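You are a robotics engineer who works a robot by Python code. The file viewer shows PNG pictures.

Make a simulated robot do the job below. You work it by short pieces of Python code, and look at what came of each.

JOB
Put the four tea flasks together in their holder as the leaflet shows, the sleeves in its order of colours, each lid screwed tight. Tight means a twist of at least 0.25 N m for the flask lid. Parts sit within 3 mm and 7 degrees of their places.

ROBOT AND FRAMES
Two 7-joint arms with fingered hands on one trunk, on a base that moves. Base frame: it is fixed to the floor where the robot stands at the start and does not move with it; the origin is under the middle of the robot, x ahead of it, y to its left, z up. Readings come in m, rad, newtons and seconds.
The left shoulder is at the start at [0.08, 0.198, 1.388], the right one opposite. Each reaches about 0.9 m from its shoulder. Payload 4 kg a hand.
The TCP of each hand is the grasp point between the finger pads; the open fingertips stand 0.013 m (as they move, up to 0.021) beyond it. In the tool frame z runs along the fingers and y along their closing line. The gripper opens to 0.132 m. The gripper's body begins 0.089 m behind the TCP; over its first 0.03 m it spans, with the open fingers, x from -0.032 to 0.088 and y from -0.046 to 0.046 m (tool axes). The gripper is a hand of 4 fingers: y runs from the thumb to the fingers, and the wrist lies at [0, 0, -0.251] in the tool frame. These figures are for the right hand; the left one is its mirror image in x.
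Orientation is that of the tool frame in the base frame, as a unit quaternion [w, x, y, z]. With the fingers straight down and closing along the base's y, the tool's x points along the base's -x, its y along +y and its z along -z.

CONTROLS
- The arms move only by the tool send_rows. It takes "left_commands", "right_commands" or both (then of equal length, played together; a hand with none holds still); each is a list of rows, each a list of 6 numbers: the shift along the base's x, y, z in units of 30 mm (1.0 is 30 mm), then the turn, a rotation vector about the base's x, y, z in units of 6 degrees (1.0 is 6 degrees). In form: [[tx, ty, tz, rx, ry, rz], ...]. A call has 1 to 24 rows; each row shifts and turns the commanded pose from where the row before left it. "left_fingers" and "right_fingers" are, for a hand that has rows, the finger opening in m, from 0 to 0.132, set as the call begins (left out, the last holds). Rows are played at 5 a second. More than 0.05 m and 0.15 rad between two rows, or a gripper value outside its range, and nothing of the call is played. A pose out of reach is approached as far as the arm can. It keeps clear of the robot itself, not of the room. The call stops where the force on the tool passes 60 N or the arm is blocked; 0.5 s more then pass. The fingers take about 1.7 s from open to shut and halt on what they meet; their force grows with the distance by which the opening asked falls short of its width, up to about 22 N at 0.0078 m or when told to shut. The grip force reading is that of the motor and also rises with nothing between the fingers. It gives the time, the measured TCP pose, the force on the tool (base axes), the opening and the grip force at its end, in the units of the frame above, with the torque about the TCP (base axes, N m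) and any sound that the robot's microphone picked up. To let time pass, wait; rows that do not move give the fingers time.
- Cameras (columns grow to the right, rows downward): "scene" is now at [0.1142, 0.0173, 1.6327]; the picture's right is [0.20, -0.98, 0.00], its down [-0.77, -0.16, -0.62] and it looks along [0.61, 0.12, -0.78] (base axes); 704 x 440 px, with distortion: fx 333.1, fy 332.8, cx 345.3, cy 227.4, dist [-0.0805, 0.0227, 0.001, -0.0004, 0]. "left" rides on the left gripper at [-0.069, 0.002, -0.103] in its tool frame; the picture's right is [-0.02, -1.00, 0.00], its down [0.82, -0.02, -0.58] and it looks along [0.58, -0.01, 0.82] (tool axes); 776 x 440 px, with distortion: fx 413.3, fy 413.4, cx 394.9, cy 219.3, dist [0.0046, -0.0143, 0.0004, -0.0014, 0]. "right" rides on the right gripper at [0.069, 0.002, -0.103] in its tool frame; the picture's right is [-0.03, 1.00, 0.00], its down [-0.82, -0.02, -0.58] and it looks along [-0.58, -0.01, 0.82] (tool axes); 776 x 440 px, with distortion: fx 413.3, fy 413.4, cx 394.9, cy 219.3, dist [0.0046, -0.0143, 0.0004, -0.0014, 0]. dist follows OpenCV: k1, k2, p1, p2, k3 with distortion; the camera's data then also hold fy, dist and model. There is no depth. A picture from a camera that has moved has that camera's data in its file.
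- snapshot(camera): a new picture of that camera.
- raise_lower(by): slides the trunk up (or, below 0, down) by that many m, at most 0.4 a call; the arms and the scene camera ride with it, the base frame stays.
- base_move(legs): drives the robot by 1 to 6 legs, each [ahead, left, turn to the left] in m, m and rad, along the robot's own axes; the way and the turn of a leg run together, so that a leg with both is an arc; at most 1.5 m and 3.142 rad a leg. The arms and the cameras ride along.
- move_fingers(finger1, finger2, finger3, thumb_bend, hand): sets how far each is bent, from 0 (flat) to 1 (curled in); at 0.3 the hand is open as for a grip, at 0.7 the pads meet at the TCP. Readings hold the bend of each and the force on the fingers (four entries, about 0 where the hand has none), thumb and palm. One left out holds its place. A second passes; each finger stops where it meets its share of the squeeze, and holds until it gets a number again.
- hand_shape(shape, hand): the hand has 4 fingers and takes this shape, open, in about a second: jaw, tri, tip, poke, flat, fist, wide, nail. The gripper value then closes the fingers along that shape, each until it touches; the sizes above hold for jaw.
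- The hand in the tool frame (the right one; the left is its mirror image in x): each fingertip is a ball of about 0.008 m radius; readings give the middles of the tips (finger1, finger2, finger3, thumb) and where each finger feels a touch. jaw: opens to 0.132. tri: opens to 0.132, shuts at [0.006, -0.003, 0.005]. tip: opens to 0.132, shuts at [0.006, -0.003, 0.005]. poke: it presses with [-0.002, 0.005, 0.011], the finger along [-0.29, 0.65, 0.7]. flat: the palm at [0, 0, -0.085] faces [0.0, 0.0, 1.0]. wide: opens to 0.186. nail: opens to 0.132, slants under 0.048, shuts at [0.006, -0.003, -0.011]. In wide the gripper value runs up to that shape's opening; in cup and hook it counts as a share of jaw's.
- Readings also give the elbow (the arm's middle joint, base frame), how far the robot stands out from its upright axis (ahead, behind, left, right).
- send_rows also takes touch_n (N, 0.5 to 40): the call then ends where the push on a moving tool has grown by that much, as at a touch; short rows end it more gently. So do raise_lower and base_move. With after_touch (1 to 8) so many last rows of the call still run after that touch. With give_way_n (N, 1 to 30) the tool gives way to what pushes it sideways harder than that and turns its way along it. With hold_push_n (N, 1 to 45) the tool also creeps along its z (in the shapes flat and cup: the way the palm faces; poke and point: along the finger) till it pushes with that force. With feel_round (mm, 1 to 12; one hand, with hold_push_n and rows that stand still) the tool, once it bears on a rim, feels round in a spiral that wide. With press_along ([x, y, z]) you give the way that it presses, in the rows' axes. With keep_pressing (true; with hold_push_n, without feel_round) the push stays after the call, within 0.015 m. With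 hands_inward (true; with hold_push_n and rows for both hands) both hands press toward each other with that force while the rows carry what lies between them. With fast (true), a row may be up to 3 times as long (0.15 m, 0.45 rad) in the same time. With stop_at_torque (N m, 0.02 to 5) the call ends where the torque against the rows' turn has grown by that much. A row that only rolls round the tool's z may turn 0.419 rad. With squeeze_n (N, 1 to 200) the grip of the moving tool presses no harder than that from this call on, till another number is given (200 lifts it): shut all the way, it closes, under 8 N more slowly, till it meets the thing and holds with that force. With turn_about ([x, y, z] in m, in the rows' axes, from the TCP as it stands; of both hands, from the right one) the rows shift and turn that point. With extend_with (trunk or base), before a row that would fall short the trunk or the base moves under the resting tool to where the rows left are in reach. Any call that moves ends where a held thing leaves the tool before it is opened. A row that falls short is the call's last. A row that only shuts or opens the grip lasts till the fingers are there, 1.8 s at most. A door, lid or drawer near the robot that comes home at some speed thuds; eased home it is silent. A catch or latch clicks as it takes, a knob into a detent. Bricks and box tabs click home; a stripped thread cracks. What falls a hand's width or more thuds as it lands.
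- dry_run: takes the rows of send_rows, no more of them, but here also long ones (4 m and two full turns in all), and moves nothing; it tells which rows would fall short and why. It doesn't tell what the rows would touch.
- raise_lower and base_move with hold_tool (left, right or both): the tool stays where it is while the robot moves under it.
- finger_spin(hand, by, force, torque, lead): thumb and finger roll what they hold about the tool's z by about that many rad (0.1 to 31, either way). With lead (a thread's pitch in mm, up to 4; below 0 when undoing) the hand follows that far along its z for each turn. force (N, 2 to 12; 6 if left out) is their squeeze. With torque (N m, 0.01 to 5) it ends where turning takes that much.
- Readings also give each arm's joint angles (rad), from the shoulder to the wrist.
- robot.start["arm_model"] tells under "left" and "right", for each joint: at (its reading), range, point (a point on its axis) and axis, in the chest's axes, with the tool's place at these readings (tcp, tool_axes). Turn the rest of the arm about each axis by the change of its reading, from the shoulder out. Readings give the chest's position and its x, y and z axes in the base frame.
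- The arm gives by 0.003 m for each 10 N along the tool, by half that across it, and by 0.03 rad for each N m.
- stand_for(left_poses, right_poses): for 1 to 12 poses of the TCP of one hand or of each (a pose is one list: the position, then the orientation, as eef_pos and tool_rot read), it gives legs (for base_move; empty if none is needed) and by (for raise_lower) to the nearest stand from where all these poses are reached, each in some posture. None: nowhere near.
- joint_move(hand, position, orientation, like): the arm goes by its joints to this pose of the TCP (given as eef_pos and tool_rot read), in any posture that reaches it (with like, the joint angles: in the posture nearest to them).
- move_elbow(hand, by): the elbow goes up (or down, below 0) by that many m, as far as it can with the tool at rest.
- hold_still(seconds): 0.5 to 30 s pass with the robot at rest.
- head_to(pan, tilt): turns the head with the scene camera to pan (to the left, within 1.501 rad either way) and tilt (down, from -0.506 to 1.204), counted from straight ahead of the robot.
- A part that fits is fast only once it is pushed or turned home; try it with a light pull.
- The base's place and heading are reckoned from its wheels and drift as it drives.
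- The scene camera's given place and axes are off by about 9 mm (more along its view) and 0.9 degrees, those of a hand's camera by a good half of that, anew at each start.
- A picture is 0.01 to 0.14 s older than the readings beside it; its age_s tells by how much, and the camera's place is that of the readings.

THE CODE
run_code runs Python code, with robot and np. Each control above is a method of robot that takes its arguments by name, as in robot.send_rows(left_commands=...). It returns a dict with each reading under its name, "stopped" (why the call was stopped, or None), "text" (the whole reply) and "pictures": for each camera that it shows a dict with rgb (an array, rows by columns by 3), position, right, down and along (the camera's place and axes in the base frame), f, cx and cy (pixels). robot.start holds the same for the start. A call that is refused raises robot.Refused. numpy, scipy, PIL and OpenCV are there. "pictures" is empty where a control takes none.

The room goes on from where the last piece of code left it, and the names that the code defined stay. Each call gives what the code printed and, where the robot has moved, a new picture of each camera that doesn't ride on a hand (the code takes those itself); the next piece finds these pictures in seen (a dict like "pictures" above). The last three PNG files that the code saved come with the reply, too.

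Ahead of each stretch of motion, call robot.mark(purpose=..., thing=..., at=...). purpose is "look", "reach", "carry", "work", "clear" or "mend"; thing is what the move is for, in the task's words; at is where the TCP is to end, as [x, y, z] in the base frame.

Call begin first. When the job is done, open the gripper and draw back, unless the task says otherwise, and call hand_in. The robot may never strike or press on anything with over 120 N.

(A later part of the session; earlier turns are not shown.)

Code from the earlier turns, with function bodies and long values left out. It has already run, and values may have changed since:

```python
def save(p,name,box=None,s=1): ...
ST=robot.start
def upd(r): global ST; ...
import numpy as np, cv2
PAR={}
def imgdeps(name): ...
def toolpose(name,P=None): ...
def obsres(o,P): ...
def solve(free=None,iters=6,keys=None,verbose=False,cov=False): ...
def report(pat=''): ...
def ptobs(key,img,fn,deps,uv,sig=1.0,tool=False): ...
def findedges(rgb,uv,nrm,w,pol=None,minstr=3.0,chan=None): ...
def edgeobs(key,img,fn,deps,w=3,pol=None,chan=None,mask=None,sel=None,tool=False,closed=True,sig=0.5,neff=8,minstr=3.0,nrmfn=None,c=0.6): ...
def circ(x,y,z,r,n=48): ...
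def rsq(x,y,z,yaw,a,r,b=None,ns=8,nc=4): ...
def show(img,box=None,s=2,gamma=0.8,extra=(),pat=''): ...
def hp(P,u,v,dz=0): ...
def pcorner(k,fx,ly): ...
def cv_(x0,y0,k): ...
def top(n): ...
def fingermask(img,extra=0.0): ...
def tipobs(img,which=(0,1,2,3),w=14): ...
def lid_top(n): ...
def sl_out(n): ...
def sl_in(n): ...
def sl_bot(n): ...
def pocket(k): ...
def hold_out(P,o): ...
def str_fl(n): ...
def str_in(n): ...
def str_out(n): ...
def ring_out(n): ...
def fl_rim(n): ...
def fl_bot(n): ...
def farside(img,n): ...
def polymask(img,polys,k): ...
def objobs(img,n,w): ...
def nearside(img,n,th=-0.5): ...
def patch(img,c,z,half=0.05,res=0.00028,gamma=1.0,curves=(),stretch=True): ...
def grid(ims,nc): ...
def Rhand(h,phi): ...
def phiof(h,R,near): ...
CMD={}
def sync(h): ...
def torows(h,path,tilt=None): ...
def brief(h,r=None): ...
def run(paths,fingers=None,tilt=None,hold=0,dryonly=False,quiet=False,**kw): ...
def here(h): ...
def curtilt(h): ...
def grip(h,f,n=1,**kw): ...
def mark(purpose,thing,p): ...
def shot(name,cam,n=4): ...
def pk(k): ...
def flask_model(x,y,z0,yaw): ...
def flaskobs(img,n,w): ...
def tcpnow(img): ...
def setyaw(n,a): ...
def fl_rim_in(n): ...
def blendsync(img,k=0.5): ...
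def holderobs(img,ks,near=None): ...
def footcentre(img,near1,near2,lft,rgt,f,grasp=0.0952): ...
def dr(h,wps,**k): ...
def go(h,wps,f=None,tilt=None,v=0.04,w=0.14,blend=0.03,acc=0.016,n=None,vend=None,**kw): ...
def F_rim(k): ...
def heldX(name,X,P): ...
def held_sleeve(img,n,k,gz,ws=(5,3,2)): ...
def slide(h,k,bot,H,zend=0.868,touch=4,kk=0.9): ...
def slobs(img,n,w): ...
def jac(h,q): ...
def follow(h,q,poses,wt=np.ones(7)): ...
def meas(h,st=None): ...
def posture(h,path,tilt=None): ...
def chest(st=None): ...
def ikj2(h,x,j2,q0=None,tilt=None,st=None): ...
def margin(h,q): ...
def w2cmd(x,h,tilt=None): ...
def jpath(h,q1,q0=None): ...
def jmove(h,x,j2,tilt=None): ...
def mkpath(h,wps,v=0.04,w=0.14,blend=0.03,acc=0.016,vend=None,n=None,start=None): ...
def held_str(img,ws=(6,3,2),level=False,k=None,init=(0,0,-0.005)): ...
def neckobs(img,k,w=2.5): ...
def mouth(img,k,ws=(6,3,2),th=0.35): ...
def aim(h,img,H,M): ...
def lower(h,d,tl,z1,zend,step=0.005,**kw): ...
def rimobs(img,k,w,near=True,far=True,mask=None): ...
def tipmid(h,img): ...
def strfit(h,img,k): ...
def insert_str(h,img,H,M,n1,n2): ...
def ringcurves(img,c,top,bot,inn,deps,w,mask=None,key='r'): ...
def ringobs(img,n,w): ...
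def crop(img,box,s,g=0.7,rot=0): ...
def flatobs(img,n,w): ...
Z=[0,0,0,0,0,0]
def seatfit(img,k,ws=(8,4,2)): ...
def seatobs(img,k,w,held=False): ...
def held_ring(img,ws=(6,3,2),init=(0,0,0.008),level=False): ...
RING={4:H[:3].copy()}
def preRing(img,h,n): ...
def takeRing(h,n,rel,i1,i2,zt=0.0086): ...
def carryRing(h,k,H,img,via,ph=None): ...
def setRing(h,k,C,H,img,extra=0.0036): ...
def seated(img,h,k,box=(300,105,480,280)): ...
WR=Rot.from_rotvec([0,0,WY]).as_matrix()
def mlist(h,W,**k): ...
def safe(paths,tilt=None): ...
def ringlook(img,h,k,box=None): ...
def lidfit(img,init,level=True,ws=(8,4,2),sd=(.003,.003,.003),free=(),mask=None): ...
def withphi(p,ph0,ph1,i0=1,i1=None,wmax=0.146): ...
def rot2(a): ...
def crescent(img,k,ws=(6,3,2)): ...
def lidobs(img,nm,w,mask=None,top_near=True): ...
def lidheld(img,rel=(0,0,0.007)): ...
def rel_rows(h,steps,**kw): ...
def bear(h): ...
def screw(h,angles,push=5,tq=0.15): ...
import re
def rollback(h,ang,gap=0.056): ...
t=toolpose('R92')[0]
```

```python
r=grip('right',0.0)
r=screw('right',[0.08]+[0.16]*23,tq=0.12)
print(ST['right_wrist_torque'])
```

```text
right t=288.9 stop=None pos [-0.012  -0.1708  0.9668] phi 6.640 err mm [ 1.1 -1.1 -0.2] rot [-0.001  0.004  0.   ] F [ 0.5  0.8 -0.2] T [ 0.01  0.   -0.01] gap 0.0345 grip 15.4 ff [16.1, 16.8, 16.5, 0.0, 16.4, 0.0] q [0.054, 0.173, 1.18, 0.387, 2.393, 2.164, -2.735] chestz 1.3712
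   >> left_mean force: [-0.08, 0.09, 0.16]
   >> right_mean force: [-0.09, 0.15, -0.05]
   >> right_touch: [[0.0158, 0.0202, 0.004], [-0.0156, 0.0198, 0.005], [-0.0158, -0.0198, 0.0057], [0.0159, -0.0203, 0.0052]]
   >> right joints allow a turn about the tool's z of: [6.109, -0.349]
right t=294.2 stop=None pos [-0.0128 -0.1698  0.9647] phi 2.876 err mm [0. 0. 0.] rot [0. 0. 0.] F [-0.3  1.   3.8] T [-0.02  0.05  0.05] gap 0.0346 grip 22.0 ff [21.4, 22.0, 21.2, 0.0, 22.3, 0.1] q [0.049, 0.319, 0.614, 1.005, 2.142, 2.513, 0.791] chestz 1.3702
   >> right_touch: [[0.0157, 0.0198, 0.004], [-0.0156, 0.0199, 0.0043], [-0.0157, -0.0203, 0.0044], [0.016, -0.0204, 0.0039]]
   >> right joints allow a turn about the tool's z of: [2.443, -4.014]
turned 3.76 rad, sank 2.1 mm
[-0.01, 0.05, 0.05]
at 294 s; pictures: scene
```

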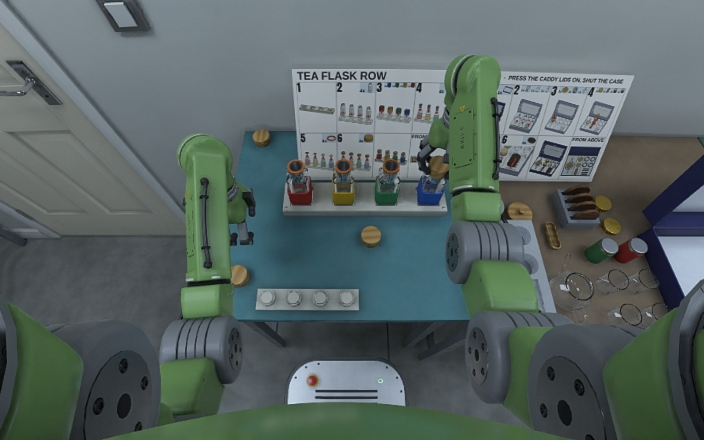

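```python
shot('R93','right'); t=toolpose('R93')[0]; print(t); L=lidheld('R93',rel=(0,0,0.009))
r=screw('right',[0.08]+[0.16]*12+[0.08],tq=0.12)
print(ST['right_wrist_torque'])
shot('R94','right'); t=toolpose('R94')[0]; print(t); L=lidheld('R94',rel=(0,0,0.009))
save(show('R94',(270,0,520,290),4,0.7,pat='R94:'),'a.png')
```

```text
[-0.0129 -0.1695  0.9645]
lid [-0.0131 -0.1694  0.9752  0.     -0.     -0.    ] sd [0.0001 0.0001 0.0002 0.0001 0.0001 0.0001] rel tcp [-0.0002  0.0001  0.0107]
R93:lt n=54 med=-0.04 rms=0.23 | R93:lb n=22 med=0.30 rms=0.44 | R93:ln n=20 med=-0.19 rms=0.23 | 
lid [-0.0131 -0.1694  0.9751  0.     -0.0013 -0.0048] sd [0.0001 0.0001 0.0002 0.0001 0.0071 0.0039] rel tcp [-0.0002  0.0001  0.0106]
R93:lt n=54 med=0.00 rms=0.21 | R93:lb n=22 med=0.08 rms=0.38 | R93:ln n=20 med=-0.01 rms=0.17 | 
right t=297.5 stop=None pos [-0.0117 -0.1699  0.9632] phi 0.795 err mm [0. 0. 0.] rot [0. 0. 0.] F [-1.9  0.5  5.4] T [0.02 0.07 0.07] gap 0.035 grip 22.1 ff [22.0, 22.1, 22.5, 0.0, 23.3, 0.0] q [0.054, 0.478, 0.251, 1.271, 2.019, 2.676, 2.735] chestz 1.3702
   >> right_touch: [[0.0156, 0.02, 0.0036], [-0.0162, 0.0201, 0.0045], [-0.0163, -0.0204, 0.0047], [0.0164, -0.0203, 0.0036]]
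   >> right joints allow a turn about the tool's z of: [0.349, -6.109]
turned 2.08 rad, sank 1.5 mm
[0.03, 0.07, 0.07]
[-0.0116 -0.1693  0.9635]
lid [-0.0114 -0.1689  0.9748  0.     -0.      0.    ] sd [0.0001 0.0001 0.0002 0.0001 0.0001 0.0001] rel tcp [0.0002 0.0004 0.0113]
R94:lt n=54 med=-0.03 rms=0.30 | R94:lb n=22 med=0.07 rms=0.54 | R94:ln n=15 med=-0.19 rms=0.28 | 
lid [-0.0114 -0.1689  0.9747  0.     -0.0035  0.0043] sd [0.0001 0.0001 0.0002 0.0001 0.0058 0.0059] rel tcp [0.0002 0.0004 0.0112]
R94:lt n=54 med=0.01 rms=0.26 | R94:lb n=22 med=-0.15 rms=0.40 | R94:ln n=15 med=0.05 rms=0.20 |
at 297 s; pictures: scene, a.png
```

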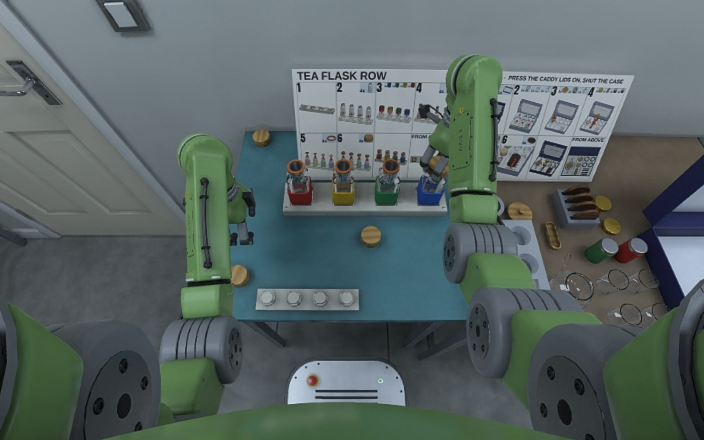

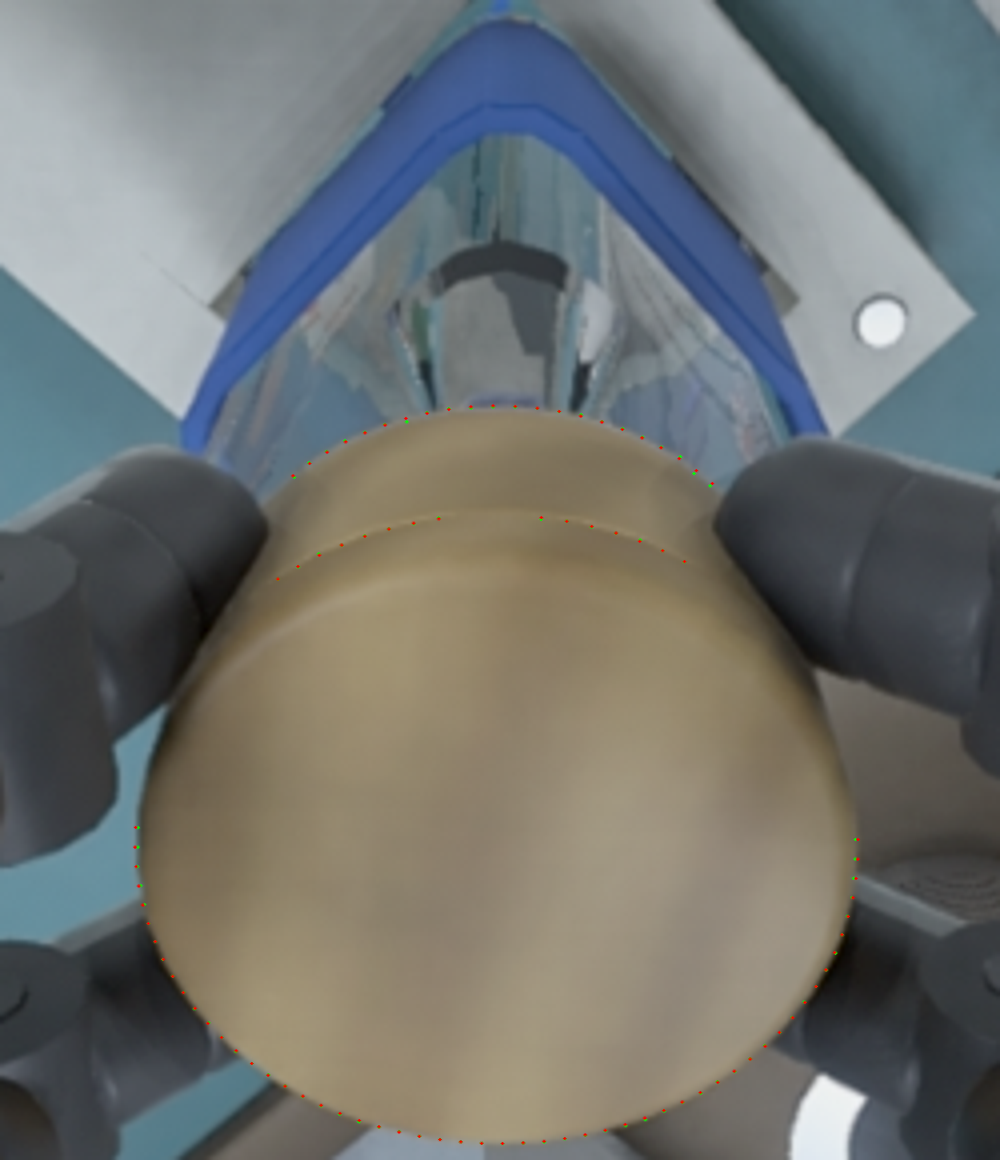

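```python
def rollback(h,ang,gap=0.056,d=(0,0,0)):
    a0=0.13; rest=ang-a0; n=int(np.ceil(rest/0.405+0.5)); w=np.ones(n); w[-1]=0.5; w=w/w.sum()*rest
    s=WR@np.array(d,float)/0.03
    rows=[Z,[float(s[0]),float(s[1]),float(s[2]),0,0,a0/np.radians(6)]]+[[0,0,0,0,0,float(a/np.radians(6))] for a in w]
    p0=here(h)[3]; r=upd(robot.send_rows(**{h+'_commands':rows,h+'_fingers':gap})); CMD[h]['phi']=p0+ang; sync(h); brief(h); return r
r=rollback('right',5.85,d=(0,0,0.004))
shot('R95','right'); t=toolpose('R95')[0]; print(t); L=lidheld('R95',rel=(0,0,0.008))
save(show('R95',(270,0,520,290),4,0.7,pat='R95:'),'a.png')
if np.abs(L[:2]-t[:2]).max()<0.0025:
    r=grip('right',0.0)
    r=screw('right',[0.08]+[0.16]*23,tq=0.12,push=4)
    print(ST['right_wrist_torque'])
    shot('R96','right'); t=toolpose('R96')[0]; print(t); L=lidheld('R96',rel=(0,0,0.009))
```

```text
right t=302.4 stop=None pos [-0.0129 -0.1692  0.9644] phi 6.646 err mm [0. 0. 0.] rot [0. 0. 0.] F [ 1.  -0.  -0.2] T [-0.    0.02 -0.03] gap 0.0561 grip 0.0 ff [0.0, 0.1, 0.1, 0.0, 0.1, 0.0] q [0.052, 0.176, 1.133, 0.438, 2.377, 2.18, -2.752] chestz 1.3731
   >> right joints allow a turn about the tool's z of: [6.109, -0.349]
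[-0.012  -0.1695  0.9645]
lid [-0.012  -0.1685  0.9737  0.     -0.      0.    ] sd [0.0001 0.0001 0.0002 0.0001 0.0001 0.0001] rel tcp [-0.      0.001   0.0092]
R95:lt n=54 med=-0.02 rms=0.38 | R95:lb n=22 med=-0.15 rms=0.59 | R95:ln n=15 med=-0.17 rms=0.99 | 
lid [-0.012  -0.1685  0.9736  0.     -0.0026  0.0045] sd [0.0001 0.0001 0.0002 0.0001 0.0091 0.0048] rel tcp [-0.0001  0.001   0.0091]
R95:lt n=54 med=0.02 rms=0.34 | R95:lb n=22 med=-0.09 rms=0.57 | R95:ln n=15 med=-0.01 rms=1.03 | 
right t=303.7 stop=None pos [-0.0125 -0.1695  0.9644] phi 6.642 err mm [ 0.3 -0.2  0. ] rot [-0.003 -0.003 -0.004] F [ 0.7 -0.1  0.3] T [ 0.01 -0.03 -0.03] gap 0.038 grip 14.6 ff [0.6, 1.0, 0.8, 0.0, 0.4, 0.0] q [0.052, 0.178, 1.131, 0.44, 2.377, 2.18, -2.747] chestz 1.3731
   >> left_mean force: [-0.03, 0.04, -0.15]
   >> right_mean force: [-0.04, 0.1, -0.06]
   >> right_touch: [[0.0149, 0.0183, 0.0061], [-0.0144, 0.0186, 0.0061], [-0.0153, -0.0221, 0.0059], [0.014, -0.0214, 0.0044]]
   >> right joints allow a turn about the tool's z of: [6.109, -0.349]
right t=309.0 stop=None pos [-0.0127 -0.1688  0.9615] phi 2.883 err mm [0. 0. 0.] rot [0. 0. 0.] F [-1.7  1.6  3.5] T [0.08 0.04 0.02] gap 0.0341 grip 22.1 ff [23.5, 20.5, 21.5, 0.0, 21.0, 0.0] q [0.052, 0.339, 0.562, 1.035, 2.149, 2.513, 0.78] chestz 1.3729
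   >> right_touch: [[0.0157, 0.0195, 0.0048], [-0.0158, 0.0186, 0.0039], [-0.0161, -0.0198, 0.0044], [0.017, -0.0189, 0.0039]]
   >> right joints allow a turn about the tool's z of: [2.269, -4.014]
turned 3.76 rad, sank 2.9 mm
[0.09, 0.03, 0.02]
[-0.0125 -0.1689  0.9618]
lid [-0.0127 -0.1691  0.9721  0.      0.     -0.    ] sd [0.0001 0.0001 0.0002 0.0001 0.0001 0.0001] rel tcp [-0.0002 -0.0002  0.0104]
R96:lt n=54 med=-0.01 rms=0.22 | R96:lb n=22 med=0.03 rms=0.64 | R96:ln n=17 med=0.03 rms=0.26 | 
lid [-0.0128 -0.1691  0.9721  0.      0.0031 -0.002 ] sd [0.0001 0.0001 0.0002 0.0001 0.0079 0.0042] rel tcp [-0.0002 -0.0002  0.0104]
R96:lt n=54 med=0.01 rms=0.22 | R96:lb n=22 med=0.02 rms=0.46 | R96:ln n=17 med=0.01 rms=0.26 |
at 309 s; pictures: scene, a.png
```

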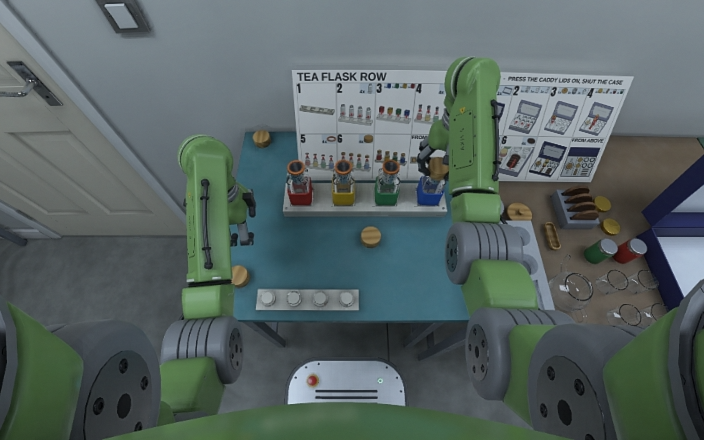

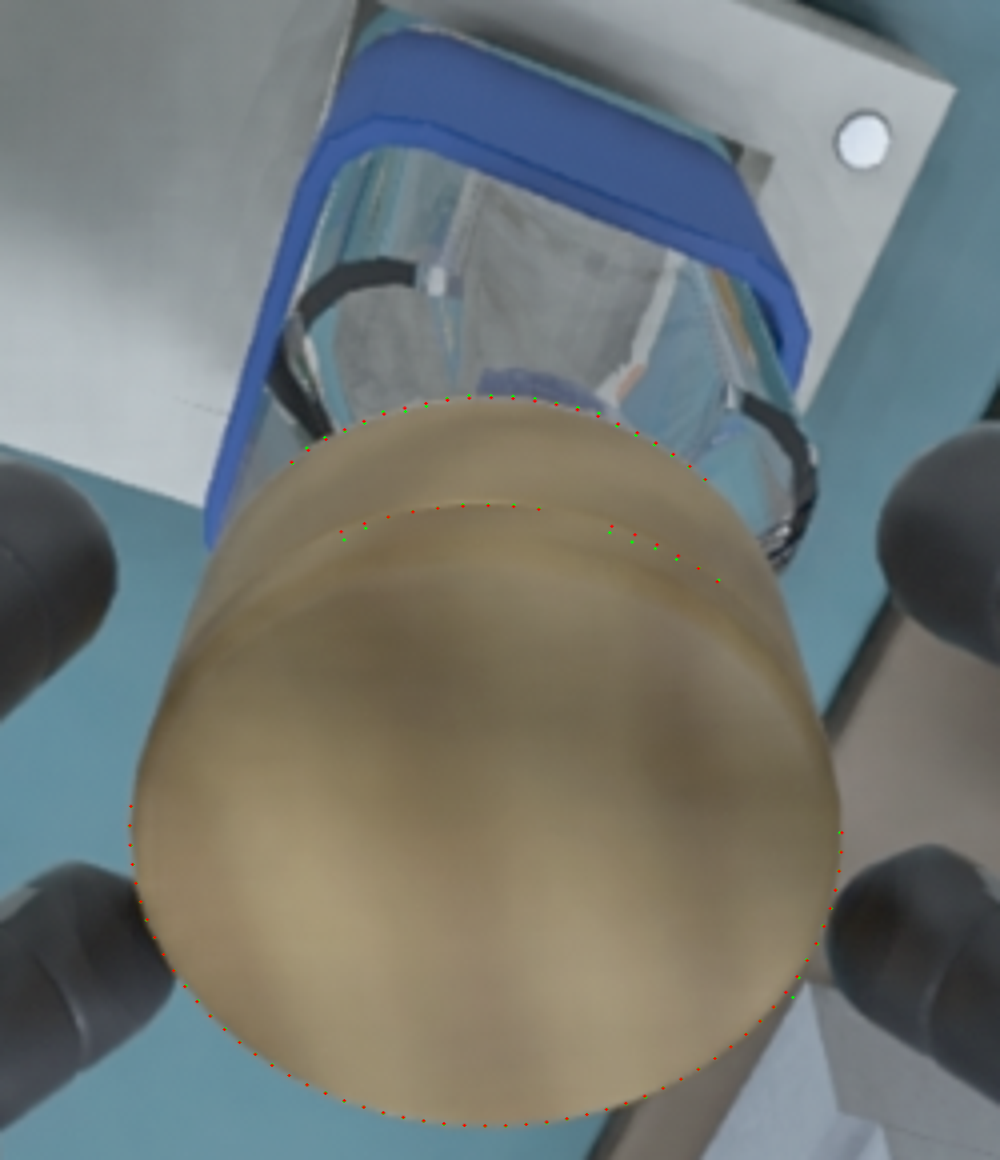

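```python
r=screw('right',[0.08]+[0.16]*12+[0.1],tq=0.12,push=4)
print(ST['right_wrist_torque'])
shot('R97','right'); t=toolpose('R97')[0]; print(t); L=lidheld('R97',rel=(0,0,0.0105))
```

```text
right t=312.3 stop=None pos [-0.0121 -0.1707  0.9609] phi 0.780 err mm [0. 0. 0.] rot [0. 0. 0.] F [-0.1  1.3  3.8] T [-0.03 -0.1   0.07] gap 0.0344 grip 22.1 ff [23.2, 20.7, 22.9, 0.0, 23.9, 0.0] q [0.052, 0.487, 0.218, 1.29, 2.03, 2.658, 2.768] chestz 1.3729
   >> right_touch: [[0.0164, 0.0195, 0.0055], [-0.0166, 0.0199, 0.0045], [-0.0164, -0.0204, 0.0055], [0.016, -0.0201, 0.0035]]
   >> right joints allow a turn about the tool's z of: [0.175, -6.109]
turned 2.10 rad, sank 0.6 mm
[-0.04, -0.09, 0.07]
[-0.0117 -0.17    0.9604]
lid [-0.0117 -0.1698  0.9713  0.     -0.      0.    ] sd [0.0001 0.0001 0.0002 0.0001 0.0001 0.0001] rel tcp [-0.      0.0002  0.0108]
R97:lt n=54 med=0.00 rms=0.28 | R97:lb n=22 med=0.04 rms=0.62 | R97:ln n=11 med=-0.25 rms=0.61 | 
lid [-0.0118 -0.1697  0.9712  0.     -0.0056 -0.0016] sd [0.0001 0.0001 0.0002 0.0001 0.0078 0.0079] rel tcp [-0.0001  0.0003  0.0108]
R97:lt n=54 med=0.02 rms=0.28 | R97:lb n=22 med=-0.08 rms=0.62 | R97:ln n=12 med=-0.07 rms=0.62 |
at 312 s; pictures: scene
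```

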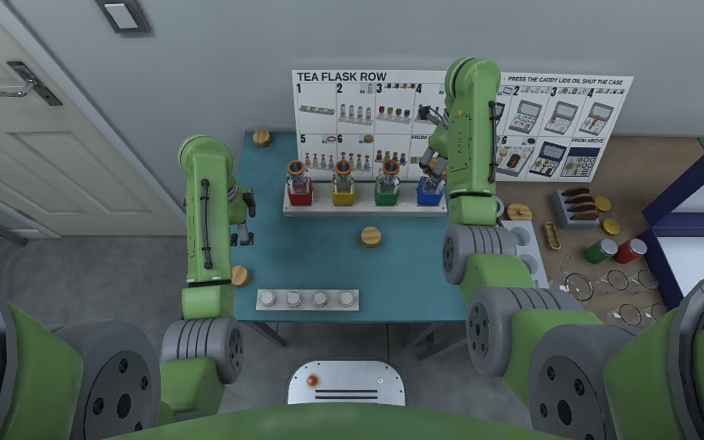

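```python
r=rollback('right',5.8,d=(0,0,0.003))
shot('R98','right'); t=toolpose('R98')[0]; print(t); L=lidheld('R98',rel=(0,0,0.009))
if np.abs(L[:2]-t[:2]).max()<0.0025:
    r=grip('right',0.0)
    r=screw('right',[0.06]+[0.14]*23,tq=0.12,push=4)
    print(ST['right_wrist_torque'])
    shot('R99','right'); t=toolpose('R99')[0]; print(t); L=lidheld('R99',rel=(0,0,0.009))
save(show('R99',(270,0,520,290),4,0.7,pat='R99:'),'a.png')
```

```text
right t=317.3 stop=None pos [-0.0126 -0.171   0.9629] phi 6.586 err mm [0. 0. 0.] rot [0. 0. 0.] F [-0.6 -0.6 -0.1] T [ 0.04 -0.    0.  ] gap 0.0561 grip 0.1 ff [0.0, 0.0, 0.0, 0.0, 0.0, 0.0] q [0.052, 0.18, 1.073, 0.517, 2.353, 2.218, -2.714] chestz 1.373
   >> right joints allow a turn about the tool's z of: [6.109, -0.349]
[-0.013  -0.17    0.9628]
lid [-0.013  -0.1696  0.9708  0.      0.     -0.    ] sd [0.0002 0.0001 0.0002 0.0001 0.0001 0.0001] rel tcp [-0.      0.0005  0.008 ]
R98:lt n=55 med=0.07 rms=0.44 | R98:lb n=23 med=-1.02 rms=1.05 | R98:ln n=6 med=2.59 rms=2.48 | 
lid [-0.0122 -0.1693  0.9714  0.      0.0032  0.0118] sd [0.0001 0.0002 0.0002 0.0001 0.0107 0.0039] rel tcp [0.0008 0.0007 0.0085]
R98:lt n=55 med=-0.02 rms=0.24 | R98:lb n=22 med=0.10 rms=0.60 | R98:ln n=13 med=-0.09 rms=1.13 | 
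right t=318.6 stop=None pos [-0.0123 -0.1712  0.9632] phi 6.583 err mm [ 0.3 -0.1  0.3] rot [ 0.002 -0.001 -0.002] F [-0.9  0.4  0.3] T [ 0.    0.   -0.03] gap 0.0392 grip 15.4 ff [0.5, 0.7, 0.5, 0.0, 0.4, 0.1] q [0.052, 0.182, 1.073, 0.517, 2.353, 2.218, -2.712] chestz 1.373
   >> left_mean force: [0.09, 0.03, 0.06]
   >> right_mean force: [0.28, 0.07, 0.26]
   >> right_touch: [[0.0145, 0.0198, 0.005], [-0.0141, 0.0189, 0.0052], [-0.0151, -0.021, 0.0055], [0.0144, -0.0217, 0.0052]]
   >> right joints allow a turn about the tool's z of: [6.109, -0.349]
right t=321.8 stop=stopped in row 14 (right hand): the torque grew by the amount asked; the commanded pose is now the measured one pos [-0.0141 -0.169   0.9602] phi 4.963 err mm [0. 0. 0.] rot [0. 0. 0.] F [-0.2  0.4  1.2] T [-0.02  0.02 -0.04] gap 0.0349 grip 21.7 ff [23.0, 19.5, 22.0, 0.0, 21.7, 0.0] q [0.052, 0.23, 0.845, 0.785, 2.265, 2.36, -1.183] chestz 1.373
   >> right_touch: [[0.016, 0.02, 0.0052], [-0.0156, 0.0172, 0.0036], [-0.0163, -0.0212, 0.0046], [0.0165, -0.0193, 0.0038]]
   >> right joints allow a turn about the tool's z of: [4.363, -1.92]
   >> stopped in row 14 (right hand): the torque grew by the amount asked; the commanded pose is now the measured one
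turned 1.62 rad, sank 3.0 mm
[-0.02, 0.02, -0.04]
[-0.0138 -0.1684  0.9602]
lid [-0.0129 -0.1693  0.97    0.      0.     -0.    ] sd [0.0001 0.0001 0.0002 0.0001 0.0001 0.0001] rel tcp [ 0.0008 -0.0009  0.0097]
R99:lt n=54 med=-0.03 rms=0.35 | R99:lb n=22 med=0.16 rms=0.35 | R99:ln n=19 med=-0.16 rms=0.65 | 
lid [-0.0129 -0.1694  0.9699  0.      0.0049 -0.0018] sd [0.0001 0.0001 0.0002 0.0001 0.0036 0.0074] rel tcp [ 0.0008 -0.0009  0.0097]
R99:lt n=54 med=-0.05 rms=0.33 | R99:lb n=22 med=-0.11 rms=0.21 | R99:ln n=17 med=-0.03 rms=0.21 |
at 322 s; pictures: scene, a.png
```

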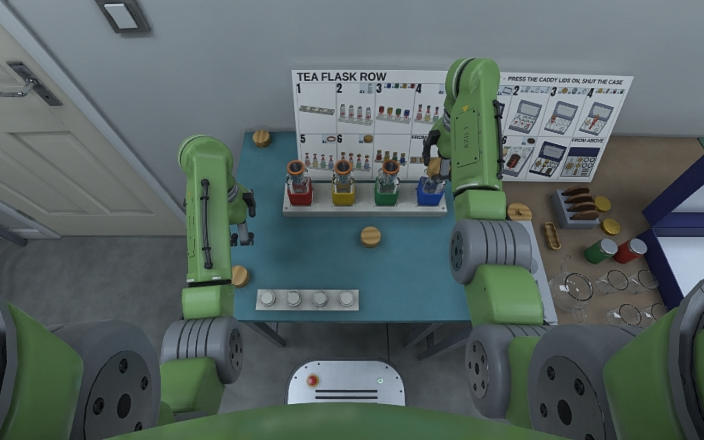

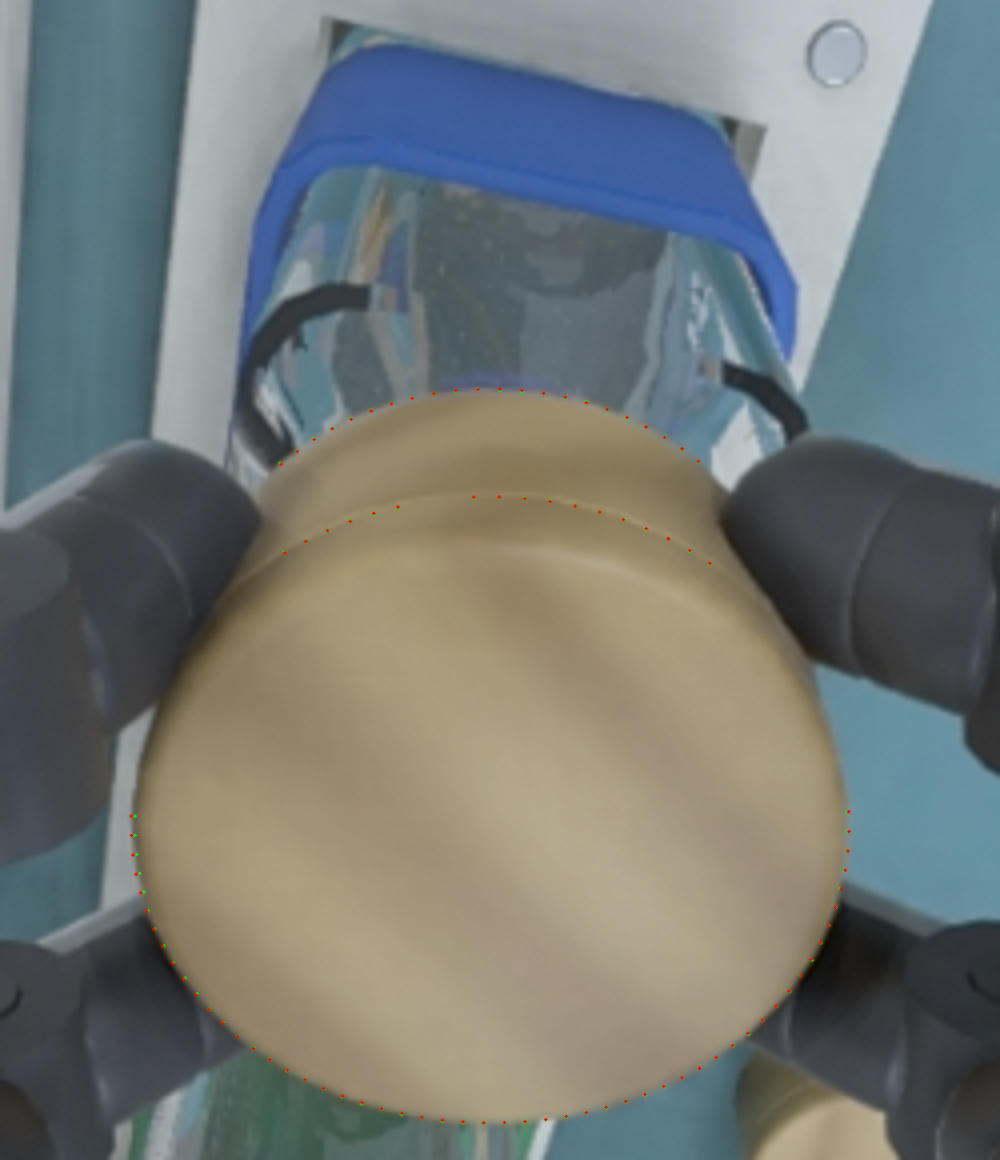

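```python
for i in range(6):
    r=screw('right',[0.025]*3,push=None,tq=0.45); tz=ST['right_wrist_torque'][2]; print('Tz',tz,ST['right_fingertips'])
    if tz>0.33 or r['stopped']: break
shot('R100','right'); t=toolpose('R100')[0]; print(t); L=lidheld('R100',rel=(0,0,0.0095))
save(show('R100',(270,0,520,290),4,0.7,pat='R100:'),'a.png')
```

```text
right t=322.6 stop=None pos [-0.0143 -0.1689  0.9602] phi 4.891 err mm [0. 0. 0.] rot [0. 0. 0.] F [0.9 1.6 1.8] T [-0.03  0.01  0.18] gap 0.0347 grip 22.2 ff [22.7, 19.3, 22.9, 0.0, 20.3, 0.1] q [0.052, 0.223, 0.836, 0.808, 2.262, 2.361, -1.112] chestz 1.373
   >> right_touch: [[0.016, 0.0195, 0.0036], [-0.0166, 0.0181, 0.004], [-0.0162, -0.0193, 0.0058], [0.0154, -0.02, 0.0044]]
   >> right joints allow a turn about the tool's z of: [4.363, -2.094]
turned 0.07 rad, sank 0.0 mm
Tz 0.18 [[0.0171, 0.0244, 0.004], [-0.0178, 0.0221, 0.0037], [-0.0178, -0.0233, 0.0056], [0.0186, -0.0236, 0.0054]]
right t=323.4 stop=None pos [-0.0141 -0.1689  0.9603] phi 4.827 err mm [0. 0. 0.] rot [0. 0. 0.] F [0.5 1.  0.2] T [-0.02 -0.03  0.41] gap 0.0347 grip 21.8 ff [23.1, 19.5, 24.1, 0.0, 19.9, 0.0] q [0.054, 0.234, 0.824, 0.808, 2.257, 2.372, -1.058] chestz 1.3729
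   >> right_touch: [[0.0166, 0.0198, 0.0037], [-0.0155, 0.0196, 0.0043], [-0.0159, -0.0197, 0.0049], [0.0156, -0.0214, 0.0049]]
   >> right joints allow a turn about the tool's z of: [4.189, -2.094]
turned 0.06 rad, sank -0.1 mm
Tz 0.41 [[0.0171, 0.0244, 0.004], [-0.0178, 0.0226, 0.0038], [-0.0178, -0.0233, 0.0056], [0.0196, -0.0245, 0.0045]]
[-0.0139 -0.1685  0.9603]
lid [-0.0131 -0.1693  0.9699  0.      0.     -0.    ] sd [0.0001 0.0001 0.0002 0.0001 0.0001 0.0001] rel tcp [ 0.0007 -0.0008  0.0096]
R100:lt n=55 med=0.03 rms=0.31 | R100:lb n=22 med=0.27 rms=0.63 | R100:ln n=18 med=-0.31 rms=0.42 | 
lid [-0.0132 -0.1694  0.9699  0.      0.0072 -0.005 ] sd [0.0001 0.0001 0.0002 0.0001 0.0034 0.0077] rel tcp [ 0.0007 -0.0009  0.0095]
R100:lt n=55 med=0.01 rms=0.26 | R100:lb n=22 med=-0.00 rms=0.39 | R100:ln n=18 med=-0.03 rms=0.26 |
at 323 s; pictures: scene, a.png
```

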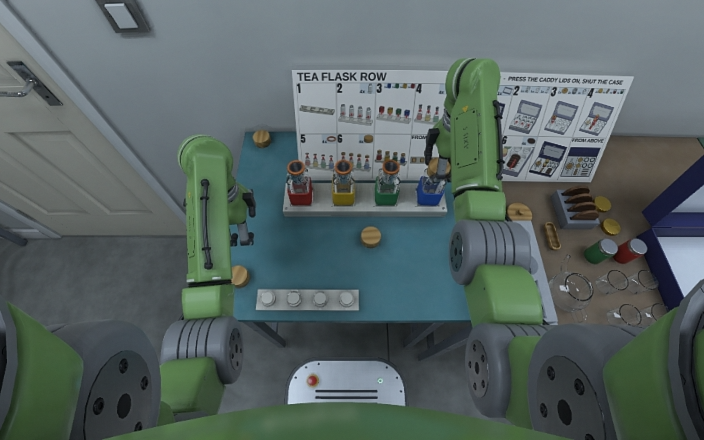

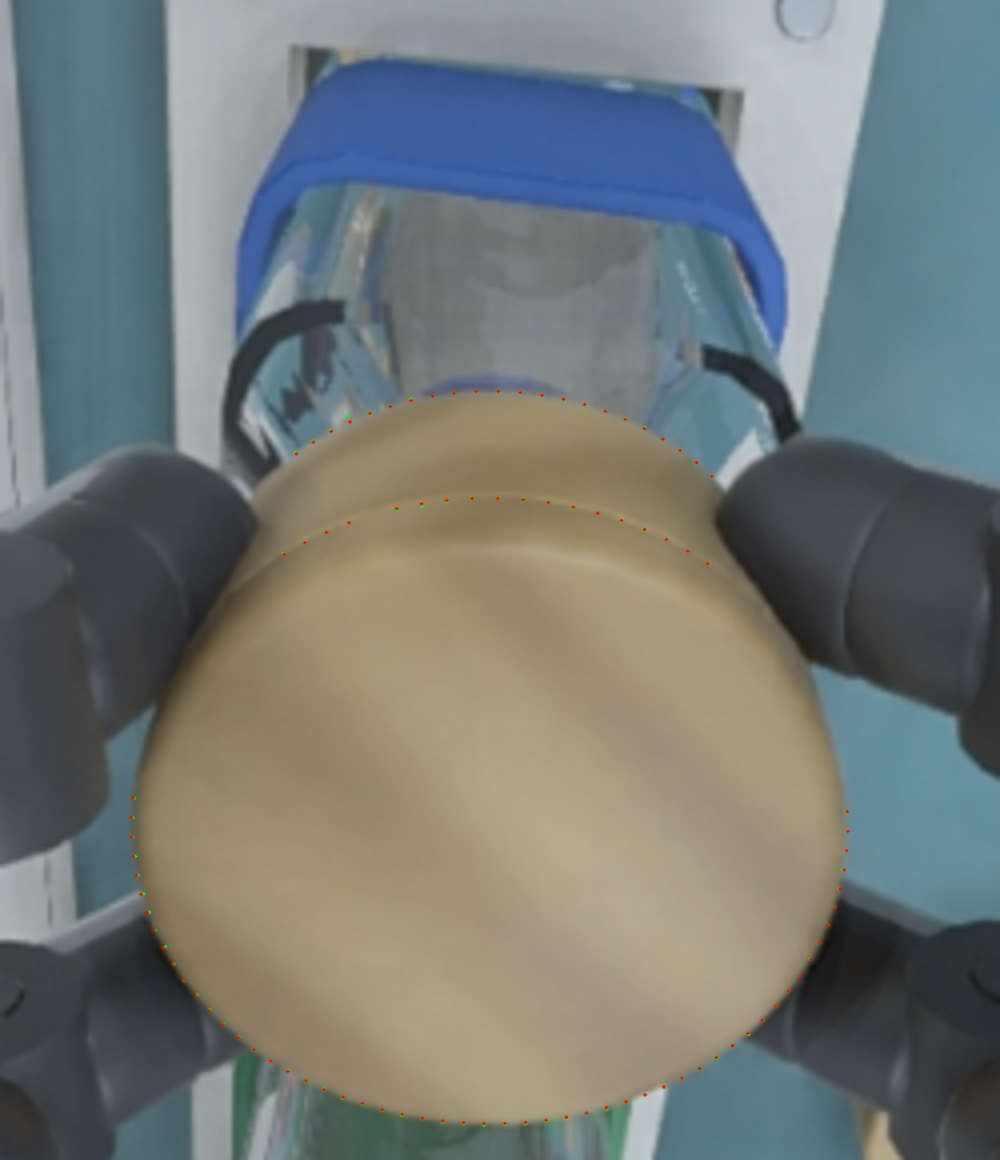

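```python
TIGHT={4:0.41}
h0=here('right'); mark('clear','lid for flask 4',(h0[0],h0[1],1.0))
r=grip('right',0.062); sync('right'); h0=here('right'); print(curtilt('right'))
l3=PAR['lid3']; ph=4.7
W_=[(h0[0],h0[1],1.005,h0[3]),(l3[0]+0.005,l3[1]-0.04,1.0,ph),(l3[0],l3[1],0.90,ph),(l3[0],l3[1],0.856,ph)]
mlist('right',W_,blend=[0.02,0.04,0.03])
mark('reach','lid for flask 3',(l3[0],l3[1],0.8195))
r=go('right',W_,blend=[0.02,0.04,0.03])
shot('R101','right'); L=lidfit('R101',[*PAR['lid3'],0.8262],sd=(.003,.003,.001))
save(show('R101',None,2,0.7,pat='R101:'),'a.png')
```

```text
right t=324.8 stop=None pos [-0.0128 -0.1711  0.9608] phi 4.809 err mm [ 1.4 -2.2  0.5] rot [ 0.001  0.002 -0.018] F [ 0.3 -0.1 -0.4] T [ 0.03 -0.01 -0.04] gap 0.0615 grip 0.0 ff [0.0, 0.0, 0.1, 0.1, 0.1, 0.0] q [0.054, 0.237, 0.82, 0.81, 2.257, 2.372, -1.042] chestz 1.3729
   >> left_mean force: [-0.13, 0.2, 0.22]
   >> right_mean force: [-0.29, 0.99, 0.24]
   >> right joints allow a turn about the tool's z of: [4.189, -2.094]
[ 0.006  -0.0021 -0.    ]
n 16 min 0.0424 at [-0.115 -0.057  0.993  4.708] [-0.22 -0.22  1.2   1.04] end 0.0681 [-0.33 -0.07  0.62  1.23  2.35  2.22 -0.45]
right t=328.4 stop=None pos [-0.1286 -0.0098  0.8562] phi 4.701 err mm [-1.2  1.2  0.2] rot [ 0.    -0.003  0.001] F [-0.5  0.   0.4] T [-0.    0.03  0.  ] gap 0.0619 grip 0.0 ff [0.0, 0.0, 0.0, 0.0, 0.1, 0.1] q [-0.332, -0.117, 0.721, 1.133, 2.391, 2.155, -0.408] chestz 1.3767
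   >> right joints allow a turn about the tool's z of: [3.491, -2.618]
lid [-0.1274 -0.0108  0.8269  0.      0.     -0.    ] sd [0.0001 0.0001 0.0003 0.0001 0.0001 0.0001] rel tcp [ 0.0011 -0.0014 -0.0294]
R101:lt n=55 med=-0.03 rms=0.12 | R101:lb n=23 med=0.03 rms=0.17 | R101:ln n=16 med=-0.09 rms=0.23 |
at 328 s; pictures: scene, a.png
```

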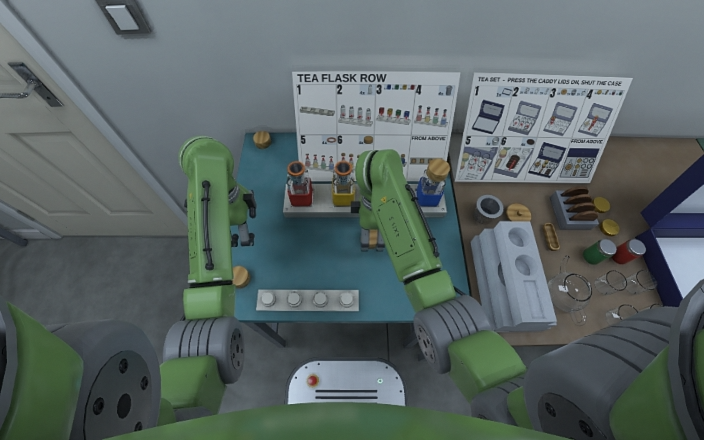

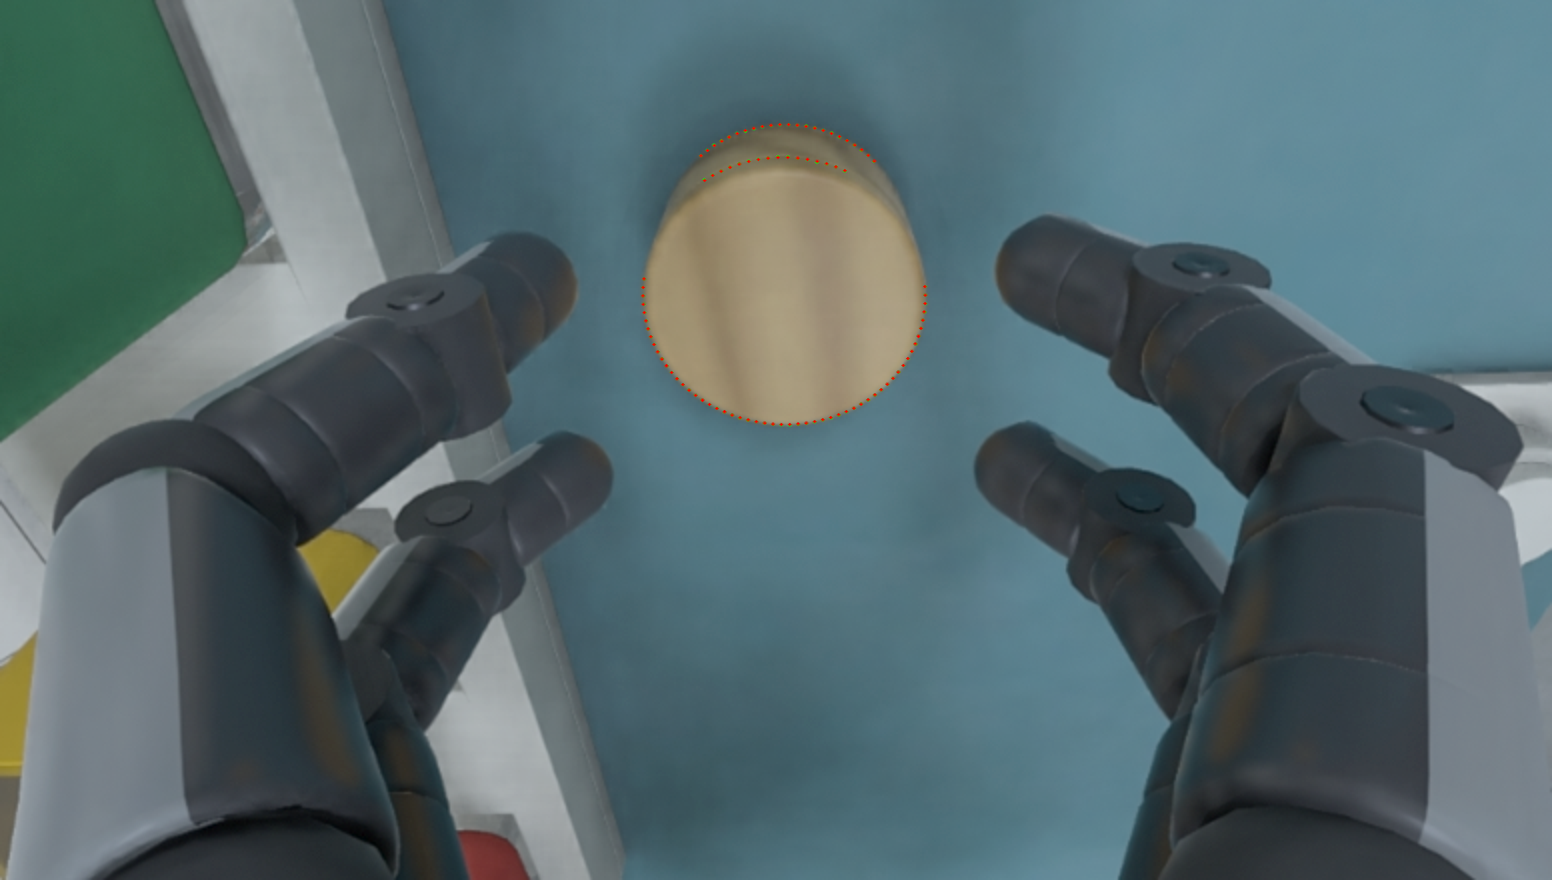

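```python
def takeLid(h,L,img,img2,tilt=None):
    h0=here(h); t=toolpose(img)[0]; d=L[:3]-t
    go(h,[(h0[0]+d[0],h0[1]+d[1],h0[2]+d[2]-0.0066,h0[3])],f=0.055,v=0.015,tilt=tilt)
    upd(robot.send_rows(**{h+'_commands':[Z,Z],h+'_fingers':0.0})); brief(h)
    shot(img2,h); return lidheld(img2)
L=takeLid('right',L,'R101','R102'); save(show('R102',(270,0,520,290),3,0.7,pat='R102:'),'b.png')
t=toolpose('R102')[0]; off=(L[:3]-t)
assert ST['right_grip_force']>12 and np.abs(L[4:]).max()<0.04
blendsync('R102',0.6); h0=here('right'); T=(PAR['F3']+RING[3][:2])/2-off[:2]
W_=[(h0[0],h0[1],0.90,h0[3]),(h0[0]+0.01,h0[1]-0.005,1.012,h0[3]),(T[0],T[1],1.006,h0[3])]
mark('carry','lid for flask 3',(T[0],T[1],0.972))
r=go('right',W_,blend=[0.03,0.04])
def lidlook(img,h,k):
    shot(img,h); t=toolpose(img)[0]; print(t); Ll=lidfit(img,t+[0,0,0.007],level=True,ws=(6,3)).copy(); L=lidfit(img,Ll[:3],level=False,ws=(2.5,2)); Cr=crescent(img,k)
    print('to ring',(Cr[:2]-Ll[:2])*1e3,'to flask (abs)',(PAR['F%d'%k]-Ll[:2])*1e3)
    save(show(img,(270,0,530,290),4,0.7,pat=img+':'),'a.png'); return Ll,Cr
Ll,Cr=lidlook('R103','right',3)
```

```text
right t=329.5 stop=None pos [-0.1285 -0.011   0.8201] phi 4.701 err mm [-2.3  1.4  0.1] rot [ 0.    -0.003  0.001] F [ 0.3 -0.5  0.1] T [0. 0. 0.] gap 0.0557 grip 0.1 ff [0.0, 0.1, 0.0, 0.0, 0.1, 0.0] q [-0.328, -0.077, 0.628, 1.115, 2.452, 2.047, -0.351] chestz 1.3699
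   >> right joints allow a turn about the tool's z of: [3.316, -2.793]
right t=331.0 stop=None pos [-0.1285 -0.011   0.8202] phi 4.701 err mm [-2.3  1.4  0.2] rot [ 0.    -0.003  0.001] F [ 0.6 -0.   0.4] T [-0.02 -0.   -0.01] gap 0.0345 grip 22.5 ff [20.7, 18.3, 19.8, 0.0, 17.5, 0.0] q [-0.328, -0.079, 0.63, 1.117, 2.452, 2.047, -0.351] chestz 1.3699
   >> left_mean force: [-0.15, 0.22, 0.08]
   >> right_mean force: [0.04, 0.14, 0.39]
   >> right_touch: [[0.0164, 0.0192, 0.0041], [-0.016, 0.0193, 0.0061], [-0.016, -0.0215, 0.0054], [0.0172, -0.0202, 0.0044]]
   >> right joints allow a turn about the tool's z of: [3.316, -2.793]
lid [-0.1276 -0.0107  0.8273  0.     -0.      0.    ] sd [0.0001 0.0001 0.0002 0.0001 0.0001 0.0001] rel tcp [0.0006 0.0001 0.0065]
R102:lt n=54 med=0.05 rms=0.16 | R102:lb n=22 med=-0.57 rms=0.59 | R102:ln n=17 med=0.49 rms=0.57 | 
lid [-0.1275 -0.0106  0.8275  0.     -0.0138  0.0049] sd [0.0001 0.0001 0.0002 0.0001 0.0034 0.0076] rel tcp [0.0007 0.0001 0.0067]
R102:lt n=54 med=-0.01 rms=0.14 | R102:lb n=23 med=-0.06 rms=0.20 | R102:ln n=18 med=0.01 rms=0.16 | 
tcp [-0.1282 -0.0107  0.8208] dev mm [-2.   1.6  0.9]
right t=334.0 stop=None pos [-0.0105 -0.0544  1.0027] phi 4.701 err mm [ 2.1 -0.2 -3.3] rot [ 0.  0. -0.] F [-0.8  0.4 -0.8] T [ 0.02 -0.02  0.01] gap 0.0345 grip 22.4 ff [22.3, 19.3, 22.0, 0.0, 18.8, 0.0] q [-0.176, 0.29, 0.892, 0.763, 2.135, 2.529, -0.822] chestz 1.3708
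   >> right_touch: [[0.0165, 0.0202, 0.0035], [-0.0164, 0.0194, 0.0054], [-0.016, -0.0197, 0.0037], [0.0167, -0.0198, 0.004]]
   >> right joints allow a turn about the tool's z of: [4.014, -2.443]
[-0.0113 -0.0539  1.0026]
lid [-0.011  -0.0539  1.0092  0.     -0.      0.    ] sd [0.0001 0.0001 0.0002 0.0001 0.0001 0.0001] rel tcp [ 0.0003 -0.      0.0066]
R103:lt n=54 med=0.07 rms=0.19 | R103:lb n=22 med=-0.56 rms=0.94 | R103:ln n=18 med=0.40 rms=0.43 | 
lid [-0.011  -0.054   1.0094  0.     -0.0112  0.002 ] sd [0.0001 0.0001 0.0002 0.0001 0.0035 0.008 ] rel tcp [ 0.0003 -0.      0.0068]
R103:lt n=54 med=-0.02 rms=0.25 | R103:lb n=22 med=-0.06 rms=0.44 | R103:ln n=18 med=-0.02 rms=0.19 | 
ring [-0.0106 -0.0544  0.9607] [0.0002 0.0002 0.0006] vs stored [ 1.0777 -0.4326]
R103:cr n=38 med=-0.00 rms=0.22 | 
to ring [ 0.4248 -0.4315] to flask (abs) [-1.1805 -0.4083]
at 334 s; pictures: scene, b.png, a.png
```

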